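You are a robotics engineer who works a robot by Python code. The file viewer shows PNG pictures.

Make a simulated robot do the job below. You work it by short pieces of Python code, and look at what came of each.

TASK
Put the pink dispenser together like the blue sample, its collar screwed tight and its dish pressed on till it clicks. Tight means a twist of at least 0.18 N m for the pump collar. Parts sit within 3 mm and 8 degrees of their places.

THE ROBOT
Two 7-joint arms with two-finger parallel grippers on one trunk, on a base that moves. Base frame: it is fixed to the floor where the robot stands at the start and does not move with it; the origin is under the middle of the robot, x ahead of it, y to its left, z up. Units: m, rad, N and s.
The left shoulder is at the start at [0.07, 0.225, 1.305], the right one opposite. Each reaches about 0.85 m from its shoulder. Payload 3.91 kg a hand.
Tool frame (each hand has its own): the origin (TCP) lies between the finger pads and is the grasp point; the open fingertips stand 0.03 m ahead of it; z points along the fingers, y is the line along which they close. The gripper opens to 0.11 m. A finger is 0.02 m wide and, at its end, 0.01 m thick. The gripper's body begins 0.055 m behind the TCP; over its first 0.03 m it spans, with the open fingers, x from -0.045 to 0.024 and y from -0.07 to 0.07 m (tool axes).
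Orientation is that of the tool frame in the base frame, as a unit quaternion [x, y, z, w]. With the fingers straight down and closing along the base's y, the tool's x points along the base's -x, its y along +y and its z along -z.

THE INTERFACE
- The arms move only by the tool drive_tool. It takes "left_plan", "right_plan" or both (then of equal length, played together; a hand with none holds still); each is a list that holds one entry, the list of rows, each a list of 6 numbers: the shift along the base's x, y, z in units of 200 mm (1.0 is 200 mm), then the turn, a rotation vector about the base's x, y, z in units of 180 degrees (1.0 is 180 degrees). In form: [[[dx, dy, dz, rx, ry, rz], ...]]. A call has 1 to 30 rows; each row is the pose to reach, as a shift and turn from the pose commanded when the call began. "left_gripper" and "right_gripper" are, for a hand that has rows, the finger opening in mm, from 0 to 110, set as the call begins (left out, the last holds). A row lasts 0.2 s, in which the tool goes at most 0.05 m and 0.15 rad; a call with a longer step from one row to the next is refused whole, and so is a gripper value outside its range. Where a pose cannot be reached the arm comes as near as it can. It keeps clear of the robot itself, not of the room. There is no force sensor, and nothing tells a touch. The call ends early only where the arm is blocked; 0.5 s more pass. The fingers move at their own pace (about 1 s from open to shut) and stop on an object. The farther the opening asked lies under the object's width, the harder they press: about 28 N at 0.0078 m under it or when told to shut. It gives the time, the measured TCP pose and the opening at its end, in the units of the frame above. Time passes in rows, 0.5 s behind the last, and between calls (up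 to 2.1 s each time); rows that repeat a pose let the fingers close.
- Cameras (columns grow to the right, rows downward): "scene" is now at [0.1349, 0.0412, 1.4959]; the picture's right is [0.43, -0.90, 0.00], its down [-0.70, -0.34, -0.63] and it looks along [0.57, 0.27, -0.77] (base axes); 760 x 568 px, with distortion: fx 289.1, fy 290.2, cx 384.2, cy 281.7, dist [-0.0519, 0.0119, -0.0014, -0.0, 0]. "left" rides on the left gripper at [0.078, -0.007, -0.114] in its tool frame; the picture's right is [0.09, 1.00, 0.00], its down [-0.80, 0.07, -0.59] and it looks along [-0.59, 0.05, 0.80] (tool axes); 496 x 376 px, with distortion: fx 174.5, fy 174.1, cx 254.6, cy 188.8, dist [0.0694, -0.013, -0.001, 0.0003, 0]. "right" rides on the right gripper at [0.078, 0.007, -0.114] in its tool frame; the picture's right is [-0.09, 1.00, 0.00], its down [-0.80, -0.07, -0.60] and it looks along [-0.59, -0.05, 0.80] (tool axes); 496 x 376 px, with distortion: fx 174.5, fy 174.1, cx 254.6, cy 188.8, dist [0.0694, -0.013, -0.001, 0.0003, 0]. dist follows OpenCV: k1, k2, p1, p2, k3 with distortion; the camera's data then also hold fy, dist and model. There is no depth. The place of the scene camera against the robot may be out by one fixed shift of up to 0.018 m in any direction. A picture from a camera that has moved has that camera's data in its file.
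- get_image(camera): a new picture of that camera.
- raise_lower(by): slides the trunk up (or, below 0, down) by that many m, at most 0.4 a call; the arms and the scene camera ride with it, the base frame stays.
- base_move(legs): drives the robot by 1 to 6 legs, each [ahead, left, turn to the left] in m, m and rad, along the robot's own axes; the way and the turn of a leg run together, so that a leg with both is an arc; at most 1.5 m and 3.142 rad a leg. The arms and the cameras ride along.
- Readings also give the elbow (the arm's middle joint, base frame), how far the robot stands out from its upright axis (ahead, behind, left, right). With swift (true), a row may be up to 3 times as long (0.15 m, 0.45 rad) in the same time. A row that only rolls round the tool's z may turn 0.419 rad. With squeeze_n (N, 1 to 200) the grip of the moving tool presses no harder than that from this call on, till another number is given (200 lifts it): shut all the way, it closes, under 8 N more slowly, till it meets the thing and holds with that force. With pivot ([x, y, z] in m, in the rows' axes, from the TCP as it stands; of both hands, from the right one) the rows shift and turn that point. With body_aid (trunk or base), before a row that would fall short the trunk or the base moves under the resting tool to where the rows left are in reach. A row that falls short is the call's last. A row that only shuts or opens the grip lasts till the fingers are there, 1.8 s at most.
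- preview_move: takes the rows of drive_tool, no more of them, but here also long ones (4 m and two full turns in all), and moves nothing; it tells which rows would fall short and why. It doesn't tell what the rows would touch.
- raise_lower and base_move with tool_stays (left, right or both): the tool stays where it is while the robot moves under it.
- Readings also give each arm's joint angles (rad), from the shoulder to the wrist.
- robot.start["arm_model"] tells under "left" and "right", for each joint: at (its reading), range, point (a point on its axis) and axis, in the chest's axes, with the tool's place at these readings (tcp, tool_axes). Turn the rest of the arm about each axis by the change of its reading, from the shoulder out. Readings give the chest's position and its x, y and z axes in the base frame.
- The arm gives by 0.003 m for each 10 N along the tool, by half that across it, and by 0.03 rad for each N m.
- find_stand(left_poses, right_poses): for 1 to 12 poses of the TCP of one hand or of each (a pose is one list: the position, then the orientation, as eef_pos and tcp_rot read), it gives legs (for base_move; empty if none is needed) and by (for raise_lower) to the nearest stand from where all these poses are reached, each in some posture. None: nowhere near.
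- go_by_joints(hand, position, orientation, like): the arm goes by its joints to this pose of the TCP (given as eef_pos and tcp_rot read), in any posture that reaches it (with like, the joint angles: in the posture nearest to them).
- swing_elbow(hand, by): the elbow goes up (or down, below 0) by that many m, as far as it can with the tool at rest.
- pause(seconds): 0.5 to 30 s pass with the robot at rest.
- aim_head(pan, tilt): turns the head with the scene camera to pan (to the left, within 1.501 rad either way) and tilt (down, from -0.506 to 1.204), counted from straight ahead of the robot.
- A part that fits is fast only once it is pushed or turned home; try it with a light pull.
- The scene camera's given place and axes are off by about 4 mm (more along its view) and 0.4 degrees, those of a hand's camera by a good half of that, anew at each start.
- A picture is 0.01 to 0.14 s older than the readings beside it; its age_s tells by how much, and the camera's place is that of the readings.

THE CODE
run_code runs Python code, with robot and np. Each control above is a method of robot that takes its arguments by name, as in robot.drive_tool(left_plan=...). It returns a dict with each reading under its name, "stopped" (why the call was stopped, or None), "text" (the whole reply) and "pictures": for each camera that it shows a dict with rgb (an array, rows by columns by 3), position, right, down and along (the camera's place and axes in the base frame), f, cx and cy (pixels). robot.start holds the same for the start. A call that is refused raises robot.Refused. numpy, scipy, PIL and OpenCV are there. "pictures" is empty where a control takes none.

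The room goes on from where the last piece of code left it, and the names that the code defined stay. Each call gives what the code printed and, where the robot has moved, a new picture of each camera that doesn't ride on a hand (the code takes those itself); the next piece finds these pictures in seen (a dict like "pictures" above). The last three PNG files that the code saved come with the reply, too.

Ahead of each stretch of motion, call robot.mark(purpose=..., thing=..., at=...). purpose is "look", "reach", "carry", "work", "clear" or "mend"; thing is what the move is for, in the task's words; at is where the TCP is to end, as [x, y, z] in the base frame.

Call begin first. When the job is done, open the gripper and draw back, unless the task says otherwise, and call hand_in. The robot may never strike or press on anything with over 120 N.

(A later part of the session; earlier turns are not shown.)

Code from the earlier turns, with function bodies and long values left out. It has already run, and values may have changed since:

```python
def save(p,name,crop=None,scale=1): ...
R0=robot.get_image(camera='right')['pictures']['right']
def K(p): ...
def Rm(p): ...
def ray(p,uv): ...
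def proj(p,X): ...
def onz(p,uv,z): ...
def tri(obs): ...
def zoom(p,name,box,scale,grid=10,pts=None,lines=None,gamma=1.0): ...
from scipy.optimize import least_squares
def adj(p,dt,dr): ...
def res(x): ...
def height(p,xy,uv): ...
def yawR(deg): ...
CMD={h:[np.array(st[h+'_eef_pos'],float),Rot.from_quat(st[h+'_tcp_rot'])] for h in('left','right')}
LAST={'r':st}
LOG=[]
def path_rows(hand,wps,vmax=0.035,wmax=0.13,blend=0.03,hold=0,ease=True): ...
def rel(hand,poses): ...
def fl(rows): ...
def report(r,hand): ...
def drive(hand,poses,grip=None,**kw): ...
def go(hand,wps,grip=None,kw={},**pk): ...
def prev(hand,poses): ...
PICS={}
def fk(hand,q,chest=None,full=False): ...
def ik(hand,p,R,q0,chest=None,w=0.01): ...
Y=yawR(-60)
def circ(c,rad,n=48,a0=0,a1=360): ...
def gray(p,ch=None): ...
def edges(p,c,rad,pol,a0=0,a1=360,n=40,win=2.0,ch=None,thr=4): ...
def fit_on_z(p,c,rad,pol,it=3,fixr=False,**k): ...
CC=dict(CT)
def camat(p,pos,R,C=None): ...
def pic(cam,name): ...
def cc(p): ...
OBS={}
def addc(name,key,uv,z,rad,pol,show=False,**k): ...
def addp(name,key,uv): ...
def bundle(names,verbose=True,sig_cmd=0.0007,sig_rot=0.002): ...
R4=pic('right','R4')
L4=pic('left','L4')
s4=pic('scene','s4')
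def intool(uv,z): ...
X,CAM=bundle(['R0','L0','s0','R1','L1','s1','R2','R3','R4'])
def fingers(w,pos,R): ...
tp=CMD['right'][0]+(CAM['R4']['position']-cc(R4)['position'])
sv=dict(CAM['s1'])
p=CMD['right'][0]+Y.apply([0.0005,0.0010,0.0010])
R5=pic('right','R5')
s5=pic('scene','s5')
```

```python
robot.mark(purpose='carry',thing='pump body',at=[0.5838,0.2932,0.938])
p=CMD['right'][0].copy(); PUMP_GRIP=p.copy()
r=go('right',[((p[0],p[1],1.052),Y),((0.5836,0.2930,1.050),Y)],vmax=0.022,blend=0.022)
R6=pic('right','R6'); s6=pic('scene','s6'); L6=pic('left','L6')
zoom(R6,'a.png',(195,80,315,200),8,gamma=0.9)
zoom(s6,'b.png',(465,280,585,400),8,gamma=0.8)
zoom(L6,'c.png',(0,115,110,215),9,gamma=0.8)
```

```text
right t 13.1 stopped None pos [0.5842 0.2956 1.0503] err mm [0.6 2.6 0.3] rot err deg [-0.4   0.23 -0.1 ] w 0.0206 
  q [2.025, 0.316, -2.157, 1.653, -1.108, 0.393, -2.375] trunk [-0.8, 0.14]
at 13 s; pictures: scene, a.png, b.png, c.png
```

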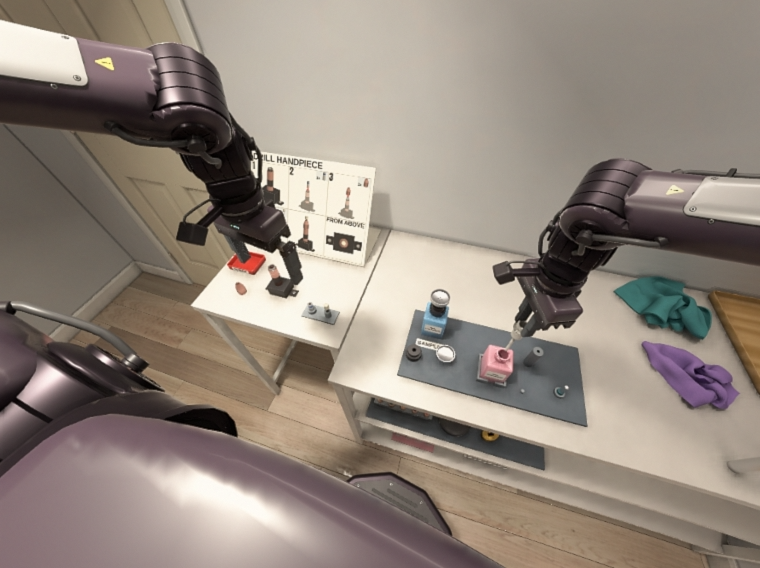

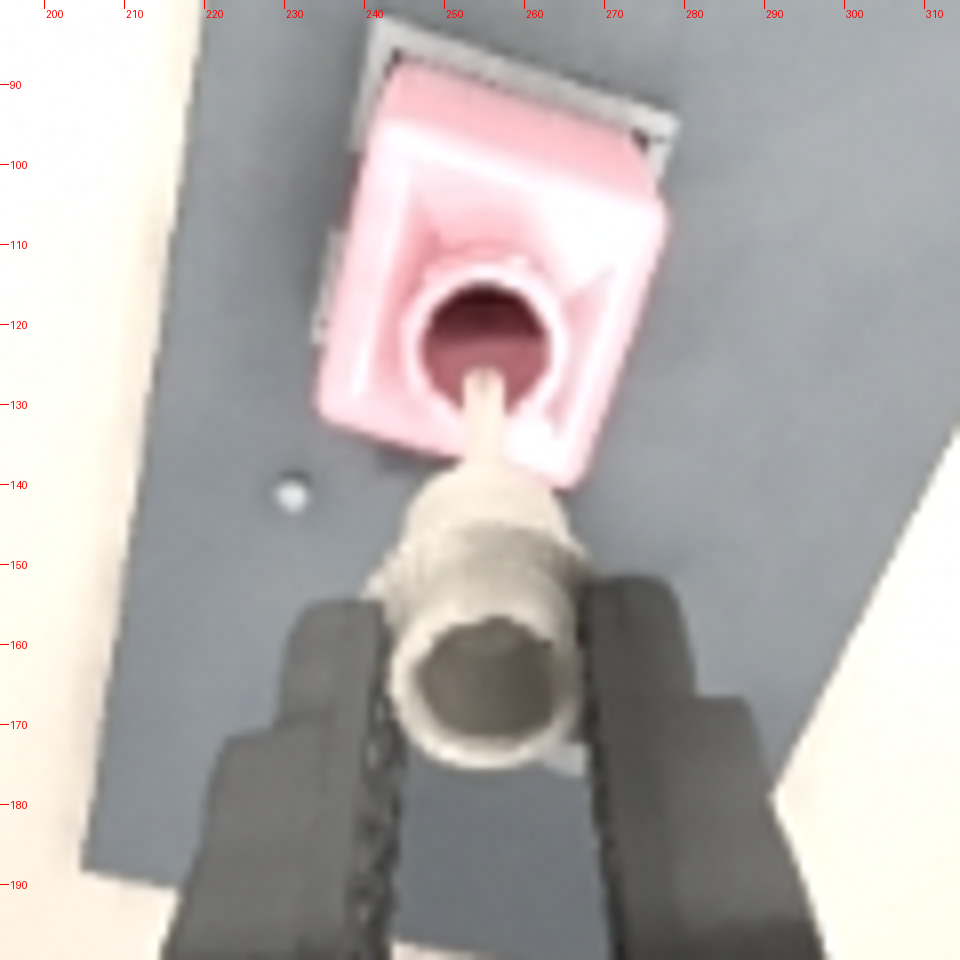

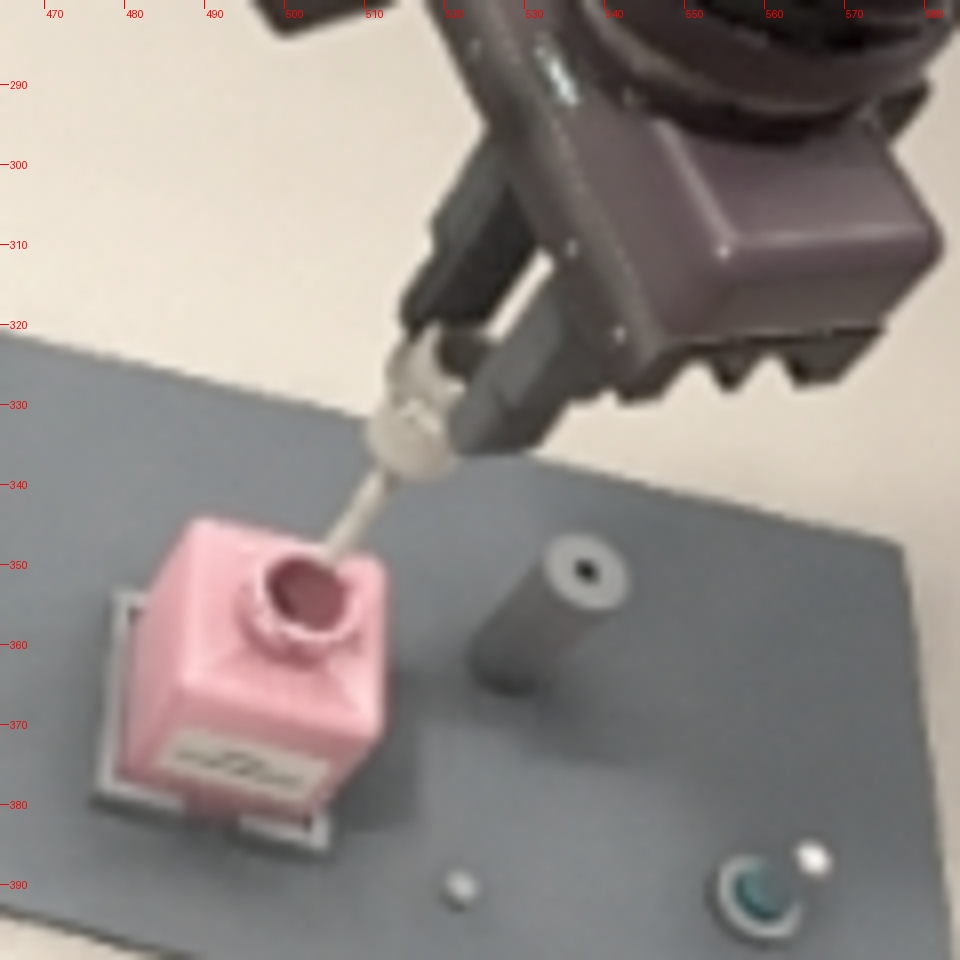

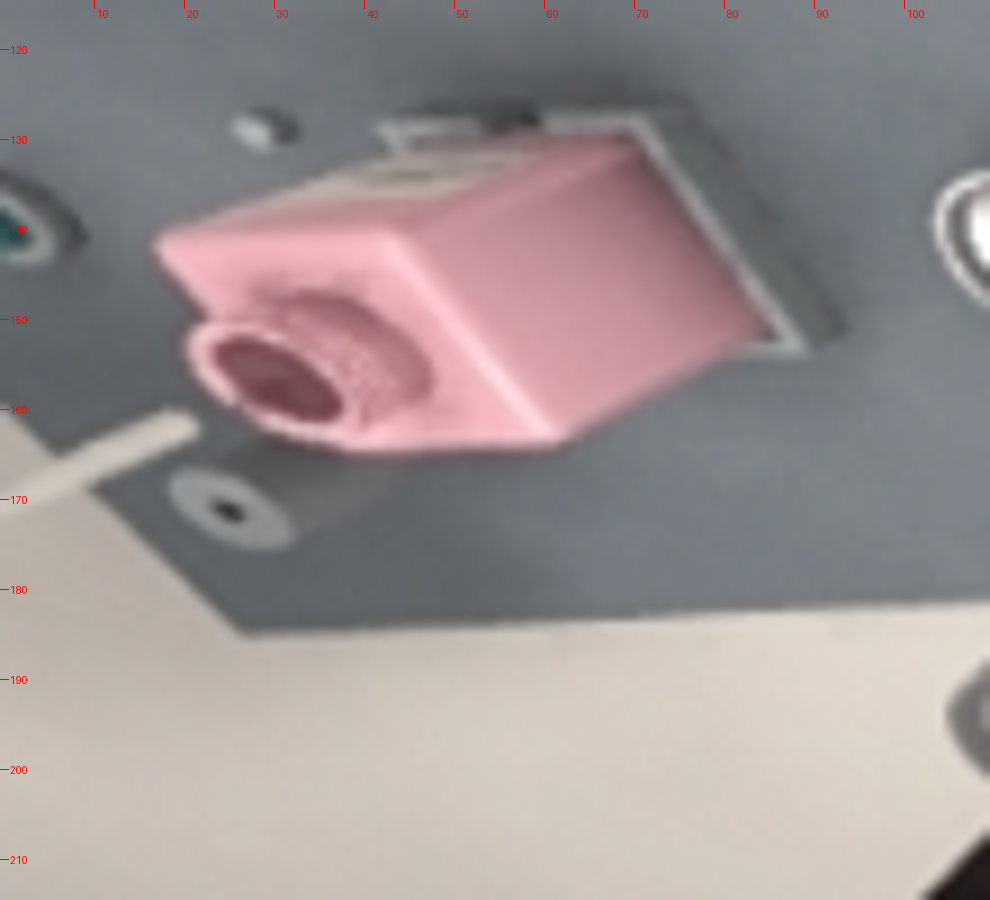

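```python
E=addc('R6','mouth',(255.2,123),0.904,0.0112,+1,a0=-25,a1=265)
addp('R6','peg',(230.9,141.4)); addp('R6','mat_fr',(204.4,188.3))
addp('s1','stand',(537.7,350.7)); addp('L1','stand',(24.8+0.9,171.2+0.8))
X,CAM=bundle(['R0','L0','s0','R1','L1','s1','R2','R3','R4','R6'])
m=onz(cc(R6),OBS['mouth']['R6'],X['mouth'][2]); print('mouth in cmd frame',m)
c,rr,sd,E=fit_on_z(cc(R6),[m[0],m[1],1.050-0.0255],0.0105,-1,a0=-130,a1=10); print('pump top',c,rr,sd, Y.inv().apply(c-CMD['right'][0]))
print('tube tip ray', intool((254.9,127.3),0.125))
```

```text
R6 mouth [255.14 123.35] r 11.26 sd 0.25 40
cost 30.179635904776326 194
R0 [ 2.1 -5.6  0.8] [-0.8 -0.8  0.1]
L0 [ 0.5 -2.8 -0.7] [-2.5  1.9  2.4]
s0 [  1.3 -15.   -0.2] [4.  2.3 0.3]
R1 [-0.5 -3.2  0.9] [-0.9 -4.  -0.7]
L1 [-4.1 -1.5  3.6] [5.7 1.  9.5]
s1 [  4.2 -10.6  -3.4] [2.1 3.5 0.2]
R2 [ 1.3  1.7 -0.2] [ 2.  -1.9 -0.5]
R3 [-0.5 -0.1 -0.4] [-0.2  0.5 -0.7]
R4 [-0.7 -0.4  0.3] [-1.6  0.8 -1.6]
R6 [ 0.1 -0.2  0.2] [-1.2 -0.5  0.5]
mouth [0.5833 0.2929 0.9039] [0.5 0.5 1.3]
ptop [0.6472 0.2104 0.9091] [0.7 0.8 1.5]
peg [0.5647 0.2139 0.8101] [0.6 0.7 1.7]
stem [0.5973 0.1319 0.8438] [0.6 1.1 1.6]
mat_fl [0.4812 0.5008 0.8008] [1.  1.4 1.9]
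mat_fr [0.547  0.0638 0.801 ] [0.7 1.5 1.8]
mat_br [0.7454 0.0938 0.8009] [1.2 1.4 1.9]
collar [0.5457 0.4841 0.8322] [0.9 1.3 1.9]
dish [0.5714 0.4093 0.8266] [0.9 1.  1.9]
mat_bl [0.6795 0.5311 0.801 ] [1.5 1.6 1.9]
stand [0.6475 0.21   0.8675] [1.1 1.2 1.8]
mouth in cmd frame [0.583  0.2935 0.9039]
pump top [0.5834 0.2926 1.0245] 0.011131136888685505 0.00013916169993105127 [-0.0003 -0.0004  0.0255]
tube tip ray [ 0.0018 -0.0005  0.125 ]
at 13 s; pictures: none, as the robot has not moved
```

```python
r=go('right',[((0.5832,0.2933,0.976),Y)],vmax=0.02)
R7=pic('right','R7'); s7=pic('scene','s7'); L7=pic('left','L7')
zoom(R7,'a.png',(220,105,290,185),12,gamma=1.1)
zoom(s7,'b.png',(475,320,535,380),16,gamma=0.9)
zoom(L7,'c.png',(0,135,70,190),14,gamma=0.9)
```

```text
right t 14.8 stopped None pos [0.5839 0.2957 0.9751] err mm [ 0.7  2.4 -0.9] rot err deg [-0.16 -0.04 -0.16] w 0.0206 
  q [1.874, 0.286, -2.213, 1.604, -1.009, 0.267, -2.374] trunk [-0.8, 0.14]
at 15 s; pictures: scene, a.png, b.png, c.png
```

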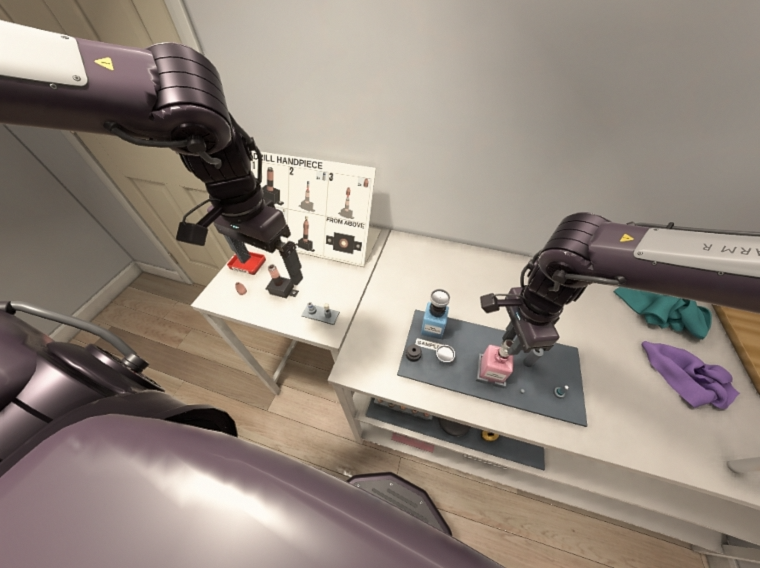

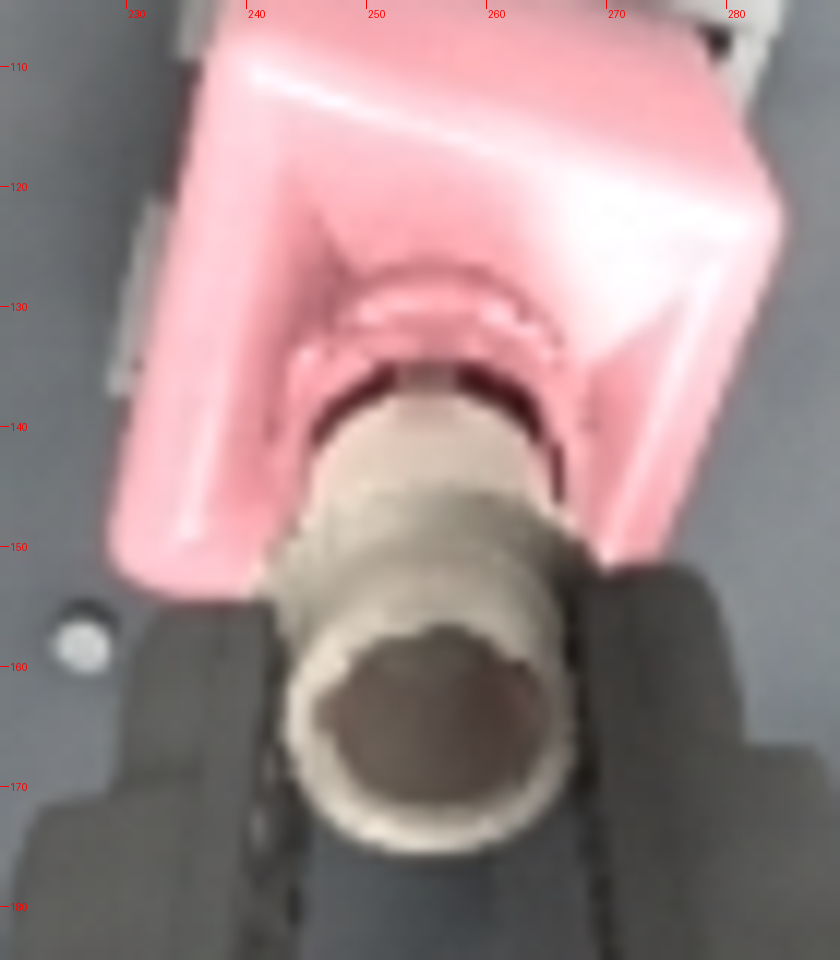

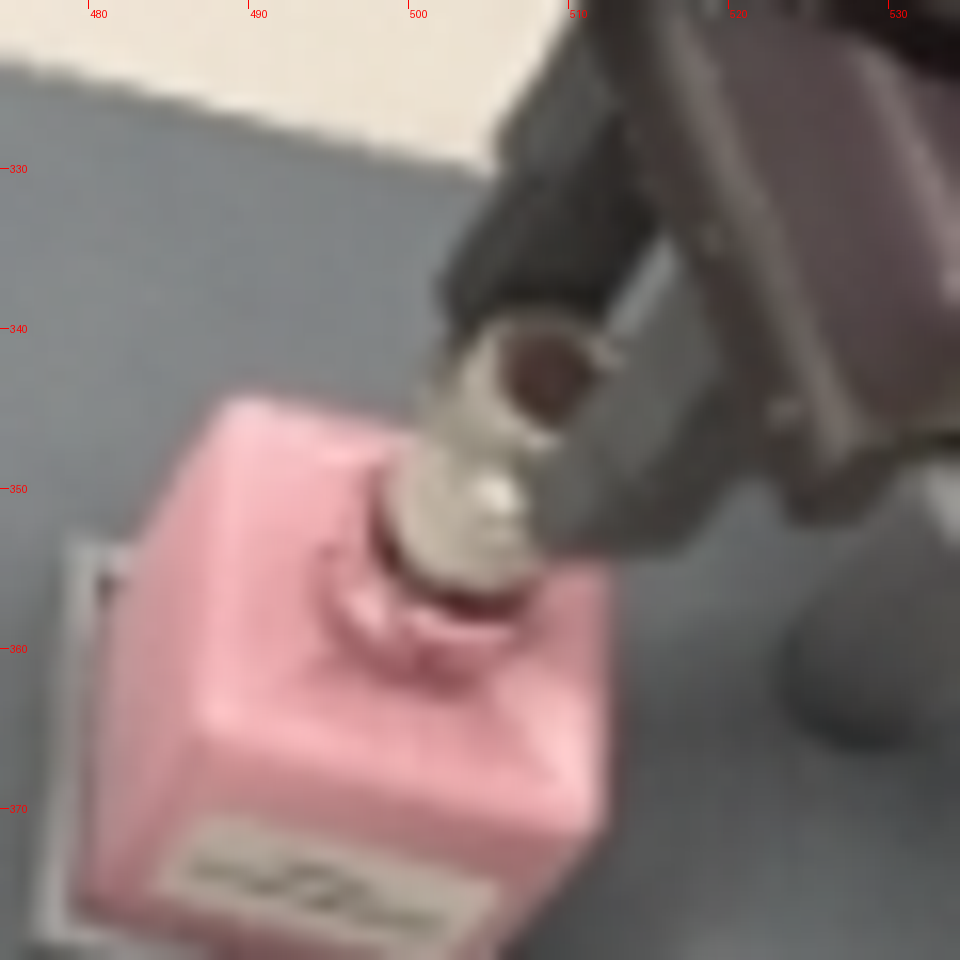

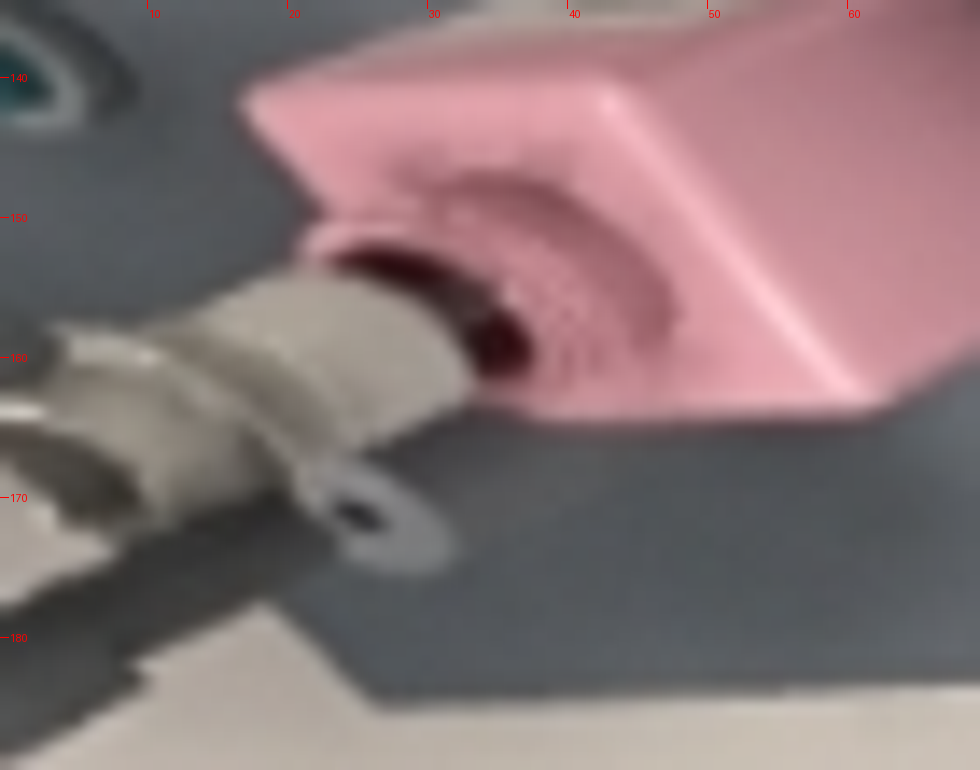

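```python
p=cc(R7)
c,rr,sd,E=fit_on_z(p,[0.5832,0.2933,0.9039],0.0112,+1,a0=45,a1=195,fixr=True,win=1.2); print('mouth',c,rr,sd,len(E))
c2,rr,sd,E2=fit_on_z(p,[0.5832,0.2933,0.9090],0.0104,-1,a0=55,a1=185,fixr=True,win=1.2); print('barrel',c2,rr,sd,len(E2))
c3,rr,sd,E3=fit_on_z(p,[0.5832,0.2933,0.9505],0.0108,-1,a0=-130,a1=10,fixr=True); print('top',c3,rr,sd)
print(Y.inv().apply(c-c2),Y.inv().apply(c-c3))
zoom(R7,'a.png',(235,125,275,180),18,pts=np.r_[E,E2,E3])
```

```text
mouth [0.5831 0.2932 0.9039] 0.0112 0.0003592066739924621 40
barrel [0.583  0.2927 0.909 ] 0.0104 0.0002332656360513213 40
top [0.5833 0.2925 0.9505] 0.0108 0.0001318535165250989
[0.0005 0.0003 0.0051] [0.0008 0.0002 0.0466]
at 15 s; pictures: a.png
```

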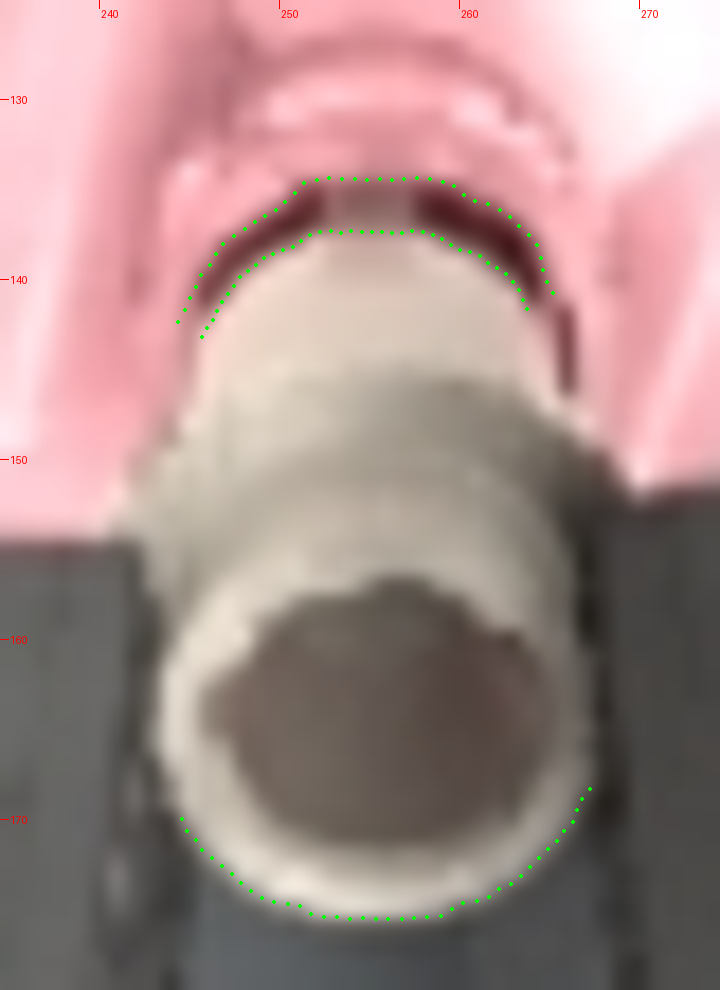

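```python
r=go('right',[((0.5832,0.2938,0.973),Y),((0.5832,0.2938,0.962),Y)],vmax=0.006)
R8=pic('right','R8'); L8=pic('left','L8')
zoom(R8,'a.png',(220,105,290,185),12,gamma=1.1)
zoom(L8,'c.png',(0,135,70,190),14,gamma=0.9)
```

```text
right t 15.9 stopped None pos [0.5824 0.2971 0.9607] err mm [-0.8  3.3 -1.3] rot err deg [-0.11 -0.2  -0.16] w 0.0202 
  q [1.847, 0.276, -2.224, 1.59, -0.991, 0.248, -2.375] trunk [-0.8, 0.14]
at 16 s; pictures: scene, a.png, c.png
```

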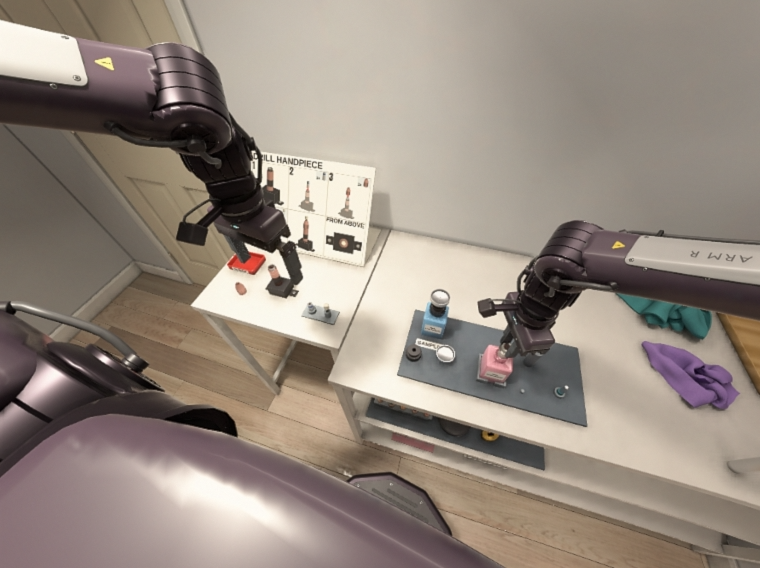

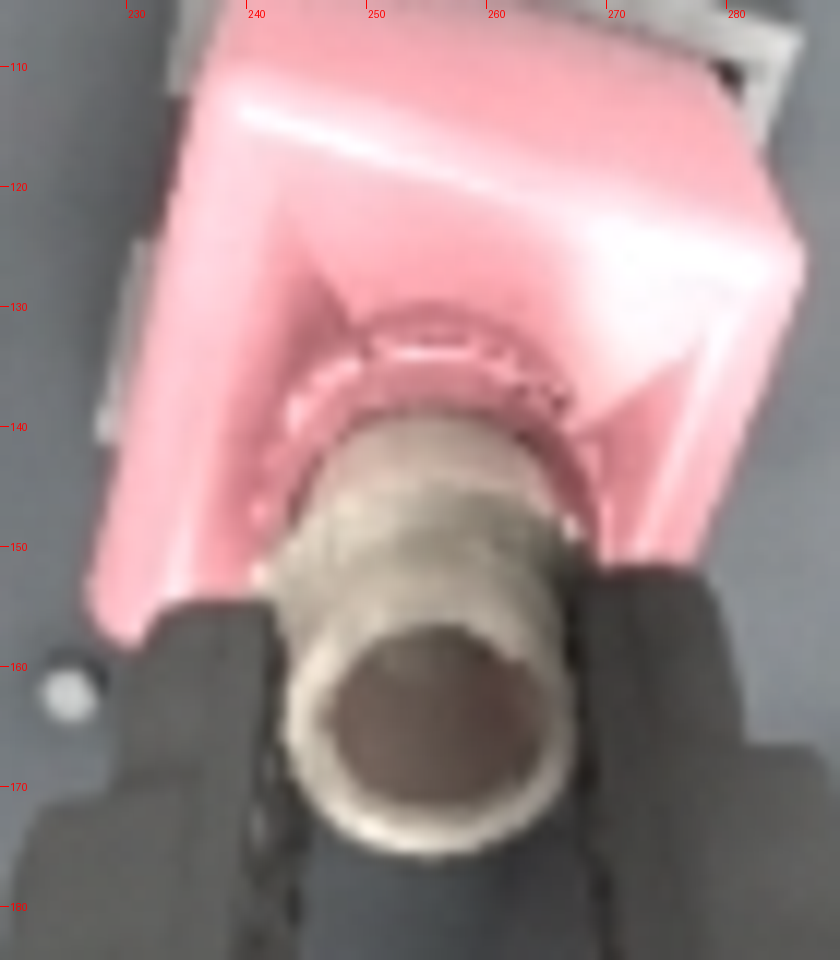

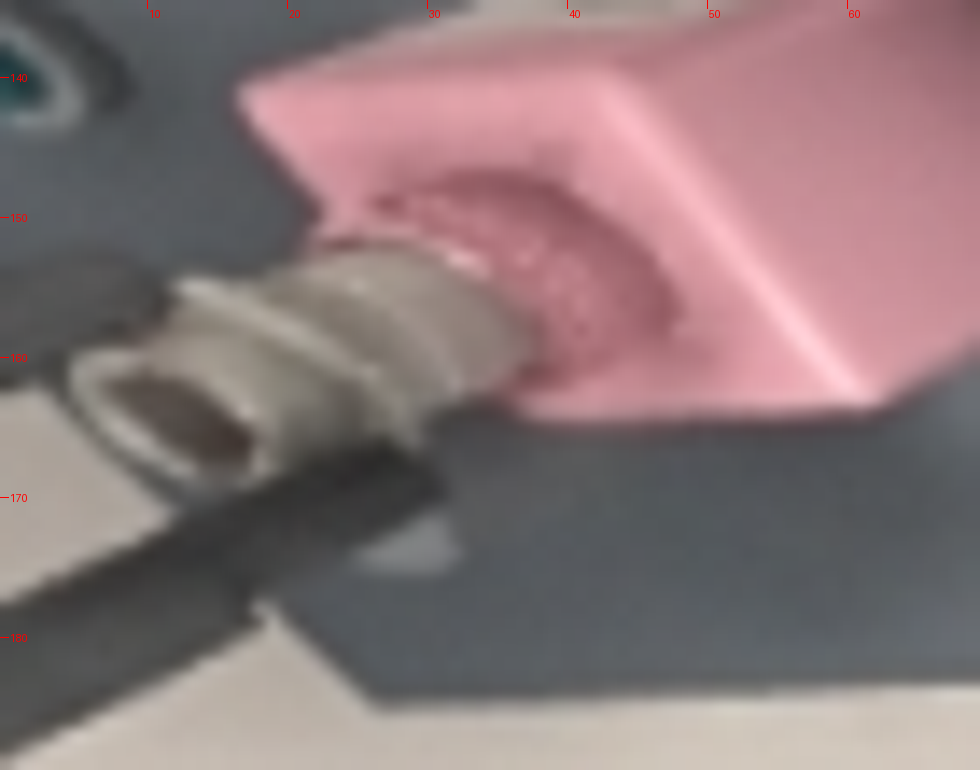

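```python
def anchor(p,base,Xs,uvs):
    q=dict(base); q['rgb']=p['rgb']
    o=least_squares(lambda x:np.r_[((np.atleast_2d(proj(adj(q,x[:3],x[3:]),Xs))-uvs)/0.2).ravel(),x[:3]/0.001,x[3:]/0.003],np.zeros(6)); return adj(q,o.x[:3],o.x[3:])
PICS['L6']=L6
addc('L6','mouth',(30.3,156.5),0.907,0.011,+1,it=5)
addp('L6','stand',(24.8,171.2)); addp('L6','mat_br',(25.9,185.0)); addp('L6','peg',(27.9,129.2))
LV=anchor(L8,CAM['L1'],np.array([X[k] for k in('mouth','stand','mat_br','peg')]),np.array([OBS[k]['L6'] for k in('mouth','stand','mat_br','peg')]))
M=X['mouth']
zoom(LV,'a.png',(0,140,50,175),24,gamma=0.8,lines=[proj(LV,circ([M[0],M[1],z],rr)) for z,rr in((0.9365,0.0105),(0.9235,0.0142),(0.9039,0.014))])
zoom(LV,'b.png',(0,140,50,175),24,gamma=0.8)
```

```text
L6 mouth [ 30.44 156.83] r 10.77 sd 0.29 40
at 16 s; pictures: a.png, b.png
```

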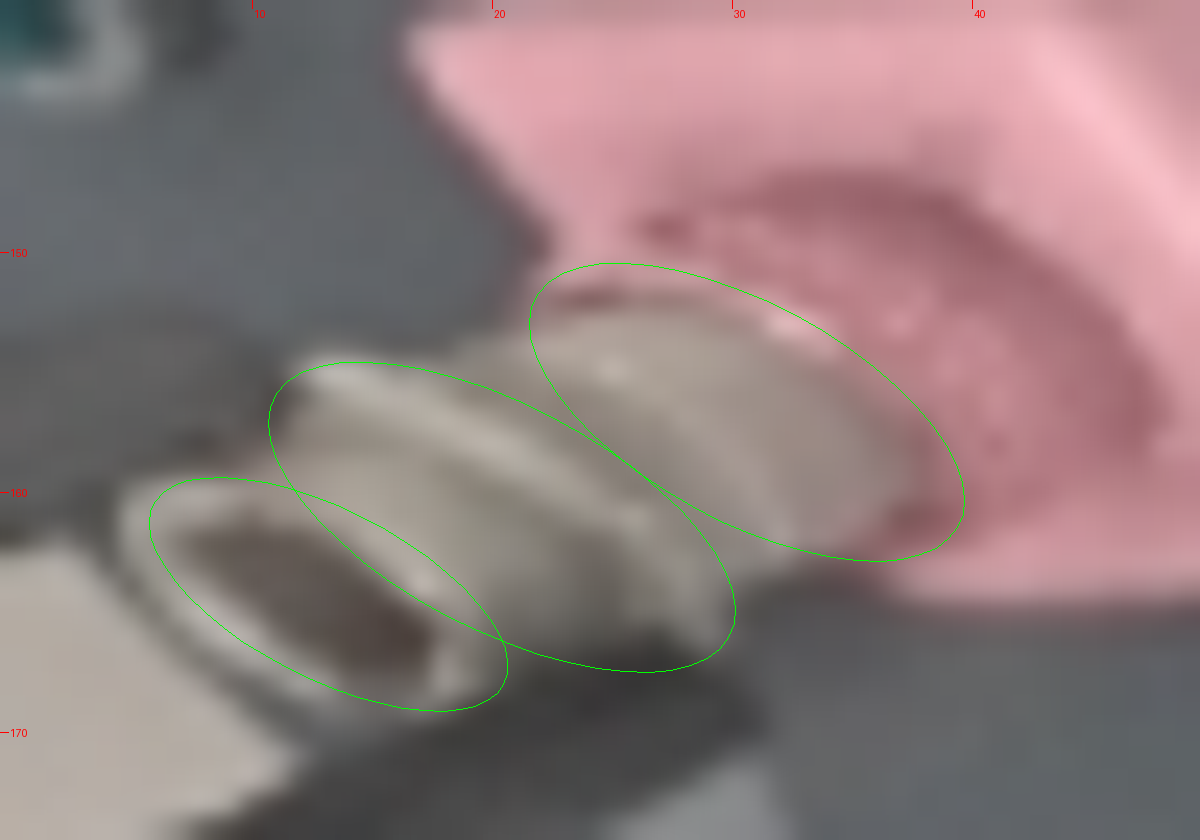

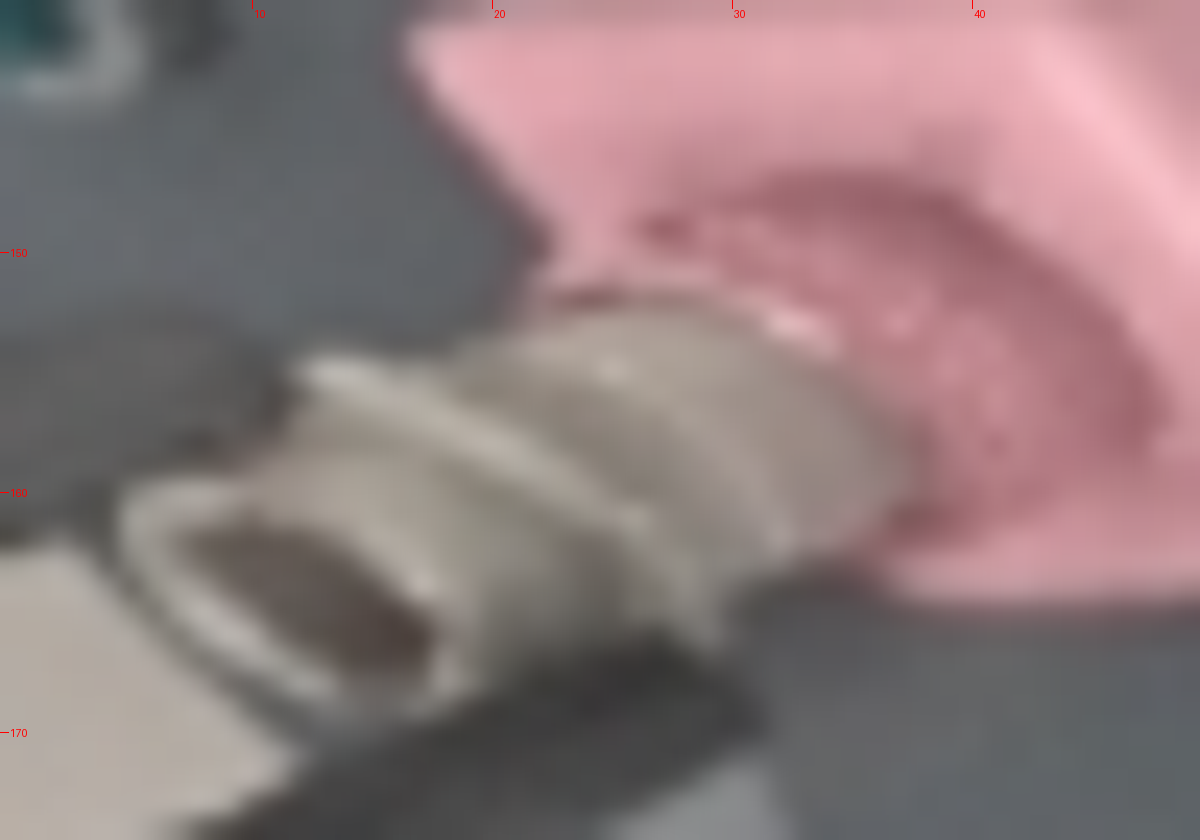

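```python
r=go('right',[((0.5832,0.2938,0.9390),Y)],vmax=0.007)
R9=pic('right','R9'); L9=pic('left','L9')
zoom(R9,'a.png',(220,105,290,185),12,gamma=1.1)
LV['rgb']=L9['rgb']
zoom(LV,'b.png',(5,140,55,175),24,gamma=0.8)
c3,rr,sd,E3=fit_on_z(cc(R9),[0.5832,0.2933,0.939-0.0255],0.0108,-1,a0=-130,a1=10,fixr=True); print('top in tool',Y.inv().apply(c3-CMD['right'][0]),sd)
```

```text
right t 17.2 stopped None pos [0.5829 0.2951 0.9422] err mm [-0.3  1.3  3.2] rot err deg [-0.21 -0.14 -0.16] w 0.0202 
  q [1.801, 0.262, -2.241, 1.56, -0.963, 0.22, -2.382] trunk [-0.8, 0.14]
top in tool [-0.0013  0.0004  0.0255] 0.0005907050394554975
at 17 s; pictures: scene, a.png, b.png
```

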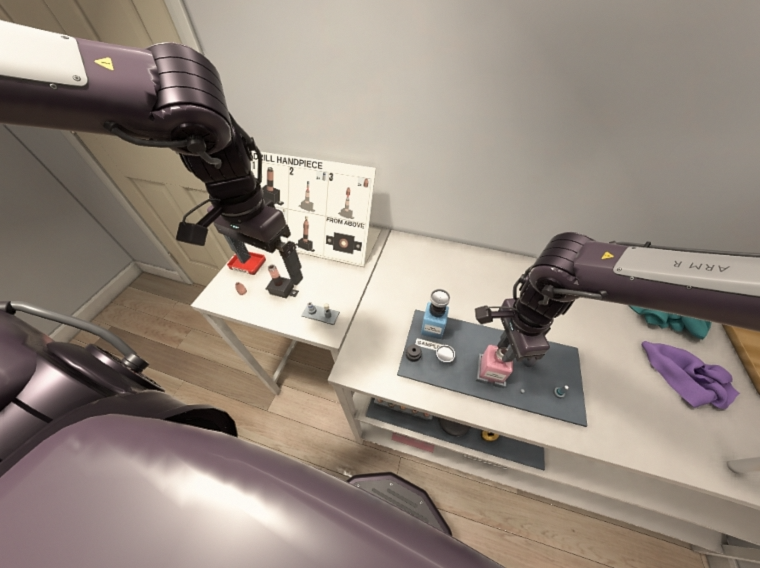

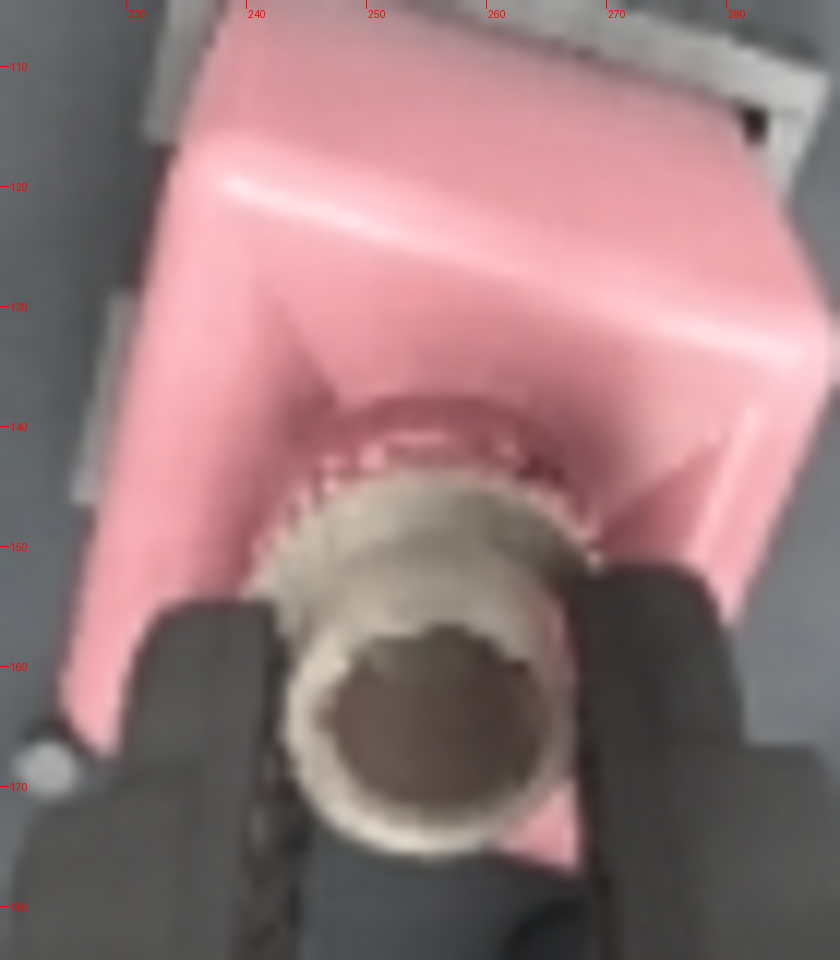

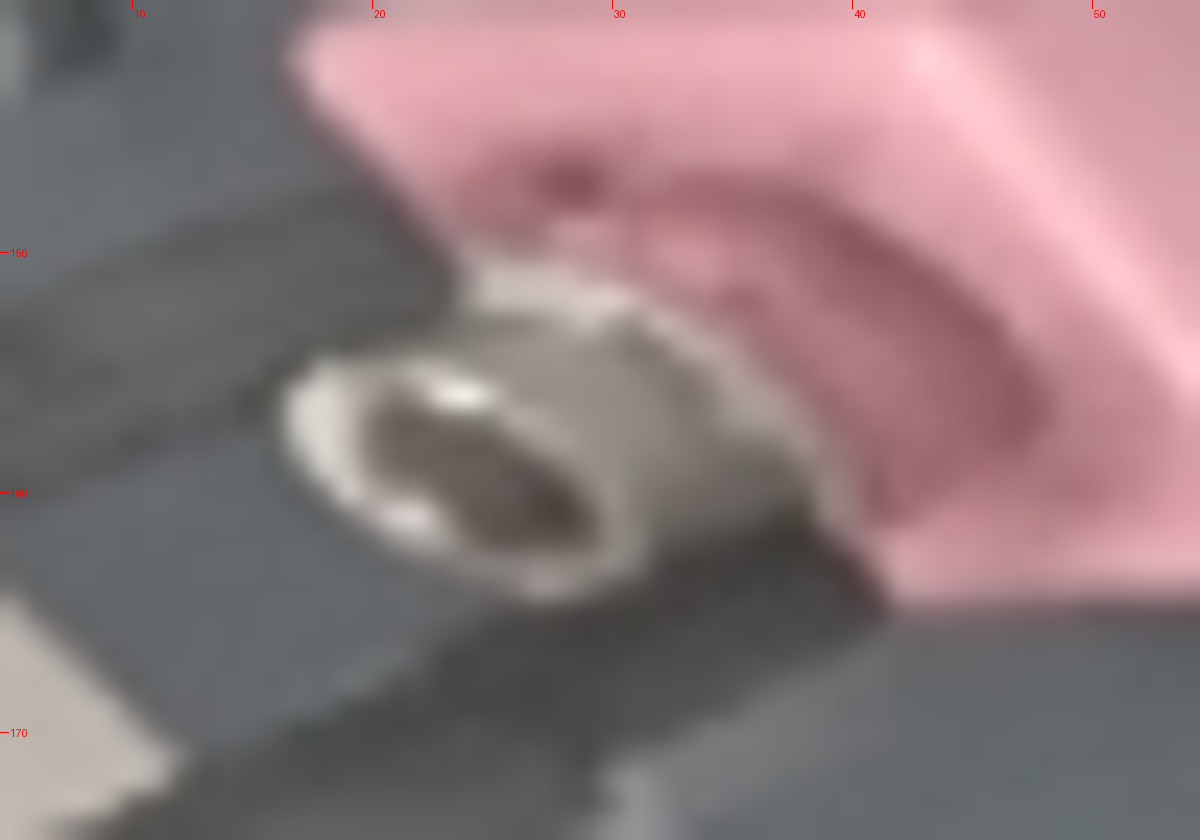

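```python
CH=np.array(LOG[0][3]['chest position'])
def fkerr(i=-1):
    h,p,R,rr=LOG[i]; sav=LAST['r']; LAST['r']=LOG[0][3]
    a=fk('right',rr['right_joint angles'],chest=CH); LAST['r']=sav
    return np.round((a[0]-p)*1e3,1),np.round(np.degrees((a[1]*R.inv()).as_rotvec()),2)
for i in range(len(LOG)): print(i,LOG[i][1],*fkerr(i))
robot.mark(purpose='clear',thing='pump body',at=[0.5832,0.2938,0.958])
p=CMD['right'][0].copy()
r=drive('right',[(p+[0,0,0.002],Y)]*3+[(p+[0,0,0.006],Y),(p+[0,0,0.018],Y)],grip=40)
robot.mark(purpose='reach',thing='piston',at=[0.597,0.132,0.862])
r=go('right',[((0.598,0.262,0.962),Y),((0.613,0.224,0.935),Y)],vmax=0.022)
R10=pic('right','R10'); L10=pic('left','L10'); s10=pic('scene','s10')
save(R10,'a.png',(120,0,400,220),4.5)
u=proj(cc(R10),[0.5833,0.2929,0.918]).astype(int)
zoom(R10,'b.png',(u[0]-30,max(0,u[1]-32),u[0]+30,u[1]+32),16,gamma=0.7)
```

```text
0 [0.615 0.255 1.01 ] [-1.1  2.1 -1.4] [ 0.02 -0.05 -0.13]
1 [0.6434 0.2116 0.966 ] [-4.   0.7 -0.3] [-0.06 -0.07 -0.06]
2 [0.6472 0.2107 0.9362] [-5.5  0.6  0.7] [-0.01 -0.18 -0.03]
3 [0.6478 0.2116 0.9352] [-3.6  0.3  1. ] [-0.15 -0.04 -0.08]
4 [0.5836 0.293  1.05  ] [-3.   0.1  0.2] [-0.25  0.02 -0.08]
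5 [0.5832 0.2933 0.976 ] [-3.5  0.2 -0.3] [-0.09 -0.3  -0.11]
6 [0.5832 0.2938 0.962 ] [-4.   0.5  0.4] [-0.11 -0.36 -0.06]
7 [0.5832 0.2938 0.939 ] [-3.7  0.4  1.9] [-0.09 -0.45 -0.12]
right t 18.7 stopped None pos [0.5826 0.2954 0.9582] err mm [-0.6  1.6  1.2] rot err deg [-0.21 -0.14 -0.16] w 0.0404 
  q [1.838, 0.276, -2.225, 1.587, -0.988, 0.239, -2.377] trunk [-0.8, 0.14]
right t 20.2 stopped None pos [0.6112 0.2242 0.9345] err mm [-1.8  0.2 -0.5] rot err deg [-0.1   0.06 -0.  ] w 0.0404 
  q [1.778, 0.394, -2.278, 1.489, -0.96, 0.236, -2.576] trunk [-0.8, 0.14]
at 20 s; pictures: scene, a.png, b.png
```

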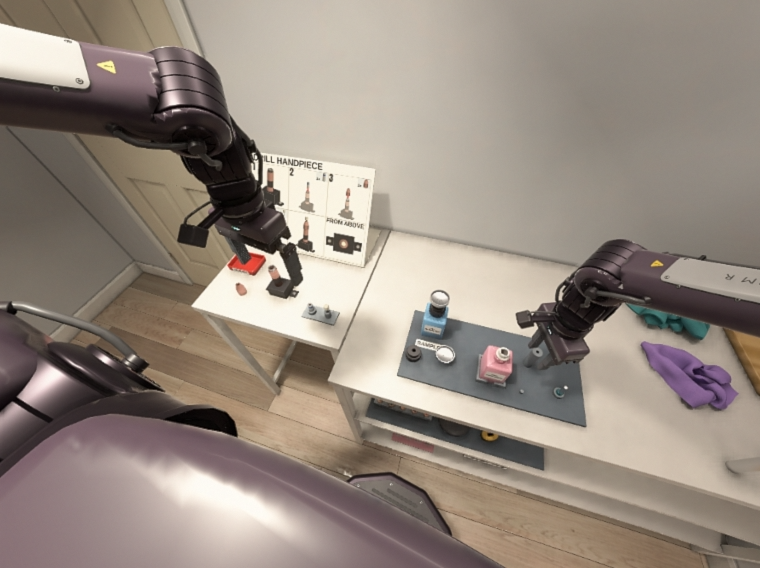

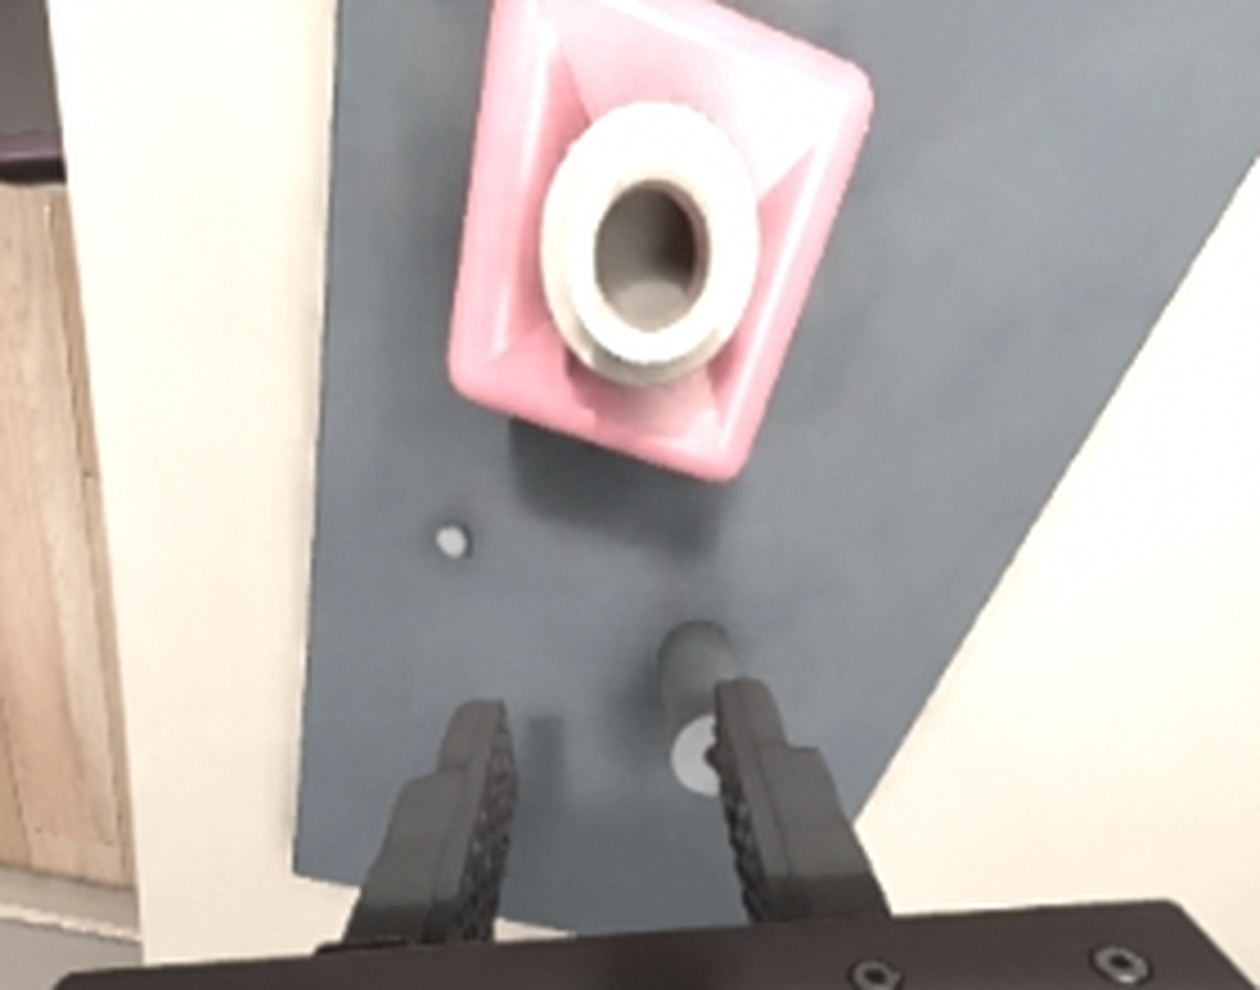

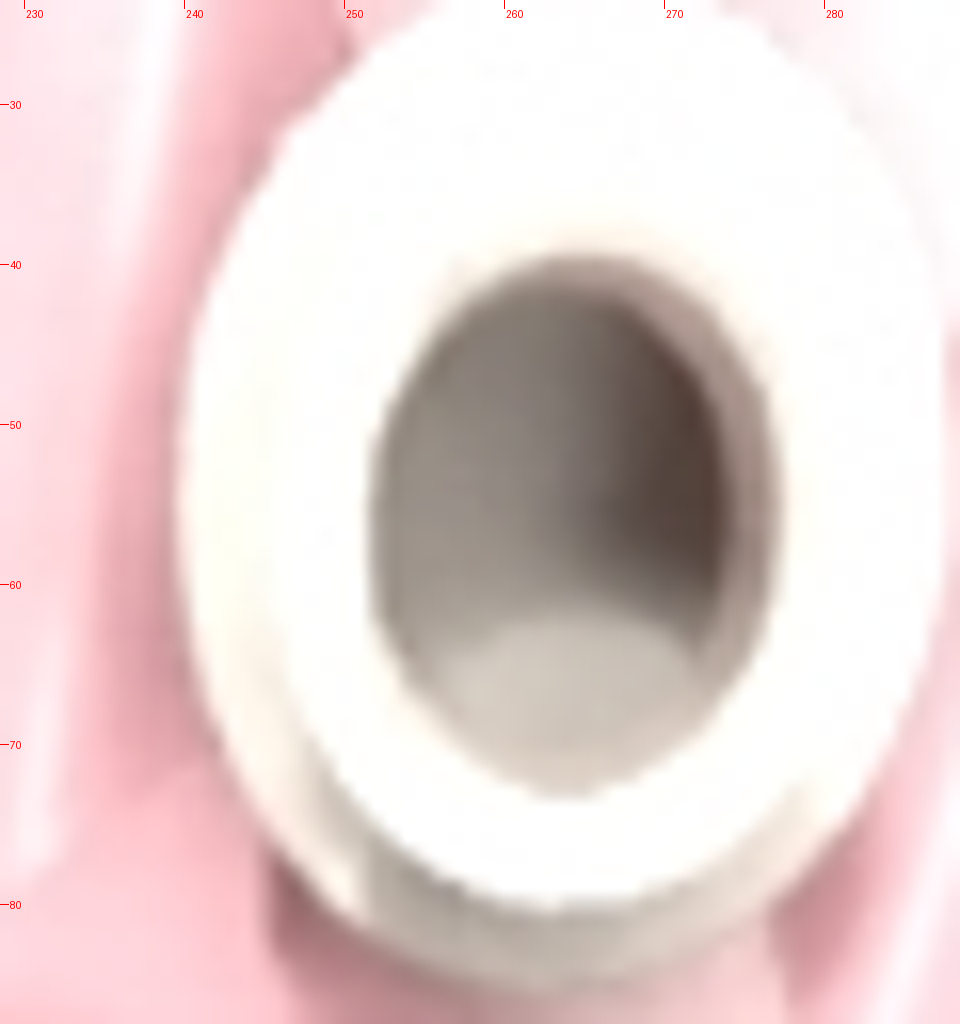

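```python
print(r['text'])
print('peg',R10['rgb'][118:122,219:222].mean((0,1)),'stand top',R10['rgb'][164:170,271:274].mean((0,1)))
print('peg R4',R4['rgb'][94:98,194:197].mean((0,1)),'ring R4',R4['rgb'][155:157,201:206].mean((0,1)))
print('peg L6',L6['rgb'][128:130,27:29].mean((0,1)),'stand L6',L6['rgb'][168:170,20:23].mean((0,1)))
print('peg s6',s6['rgb'][389:391,521:523].mean((0,1)),'stand s6',s6['rgb'][353:355,538:541].mean((0,1)))
zoom(R0,'a.png',(405,105,496,210),10,gamma=0.6)
zoom(L10,'b.png',(95,115,175,215),10,gamma=0.6)
zoom(s6,'c.png',(395,283,465,365),12,gamma=0.6)
```

```text
t: 20.2
left_eef_pos: [0.446, 0.7447, 1.1384]
left_tcp_rot: [0.005, 1.0, -0.002, -0.001]
left_width: 0.11
left_joint angles: [0.012, 2.267, -0.03, 2.229, -1.086, 0.525, 2.347]
left_elbow: [0.1815, 0.8375, 1.4999]
right_eef_pos: [0.6112, 0.2242, 0.9345]
right_tcp_rot: [0.5, 0.866, -0.001, 0.0]
right_width: 0.0404
right_joint angles: [1.778, 0.394, -2.278, 1.489, -0.96, 0.236, -2.576]
right_elbow: [0.4292, 0.0531, 1.3511]
right joints allow a turn about the tool's z of: [5.76, -0.524]
trunk travel left (down, up): [-0.8, 0.14]
robot x, y, heading: [0.0827, 0.382, -0.014]
stands out: [0.588, 0.265, 0.537, 0.405]
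chest position: [0.0912, 0.3844, 1.3057]
chest axes: [[0.9999, -0.0119, -0.0038], [0.0119, 0.9999, -0.0007], [0.0038, 0.0007, 1.0]]
head pan, tilt: [0.45, 0.881]
peg [199.9167 199.5    199.    ] stand top [174.8333 174.2778 173.1667]
peg R4 [206.75   208.6667 206.5833] ring R4 [152.8 155.6 155.7]
peg L6 [144.5  147.25 149.5 ] stand L6 [129.3333 131.5    132.1667]
peg s6 [149.25 150.5  148.25] stand s6 [141.5    140.6667 137.3333]
at 20 s; pictures: a.png, b.png, c.png
```

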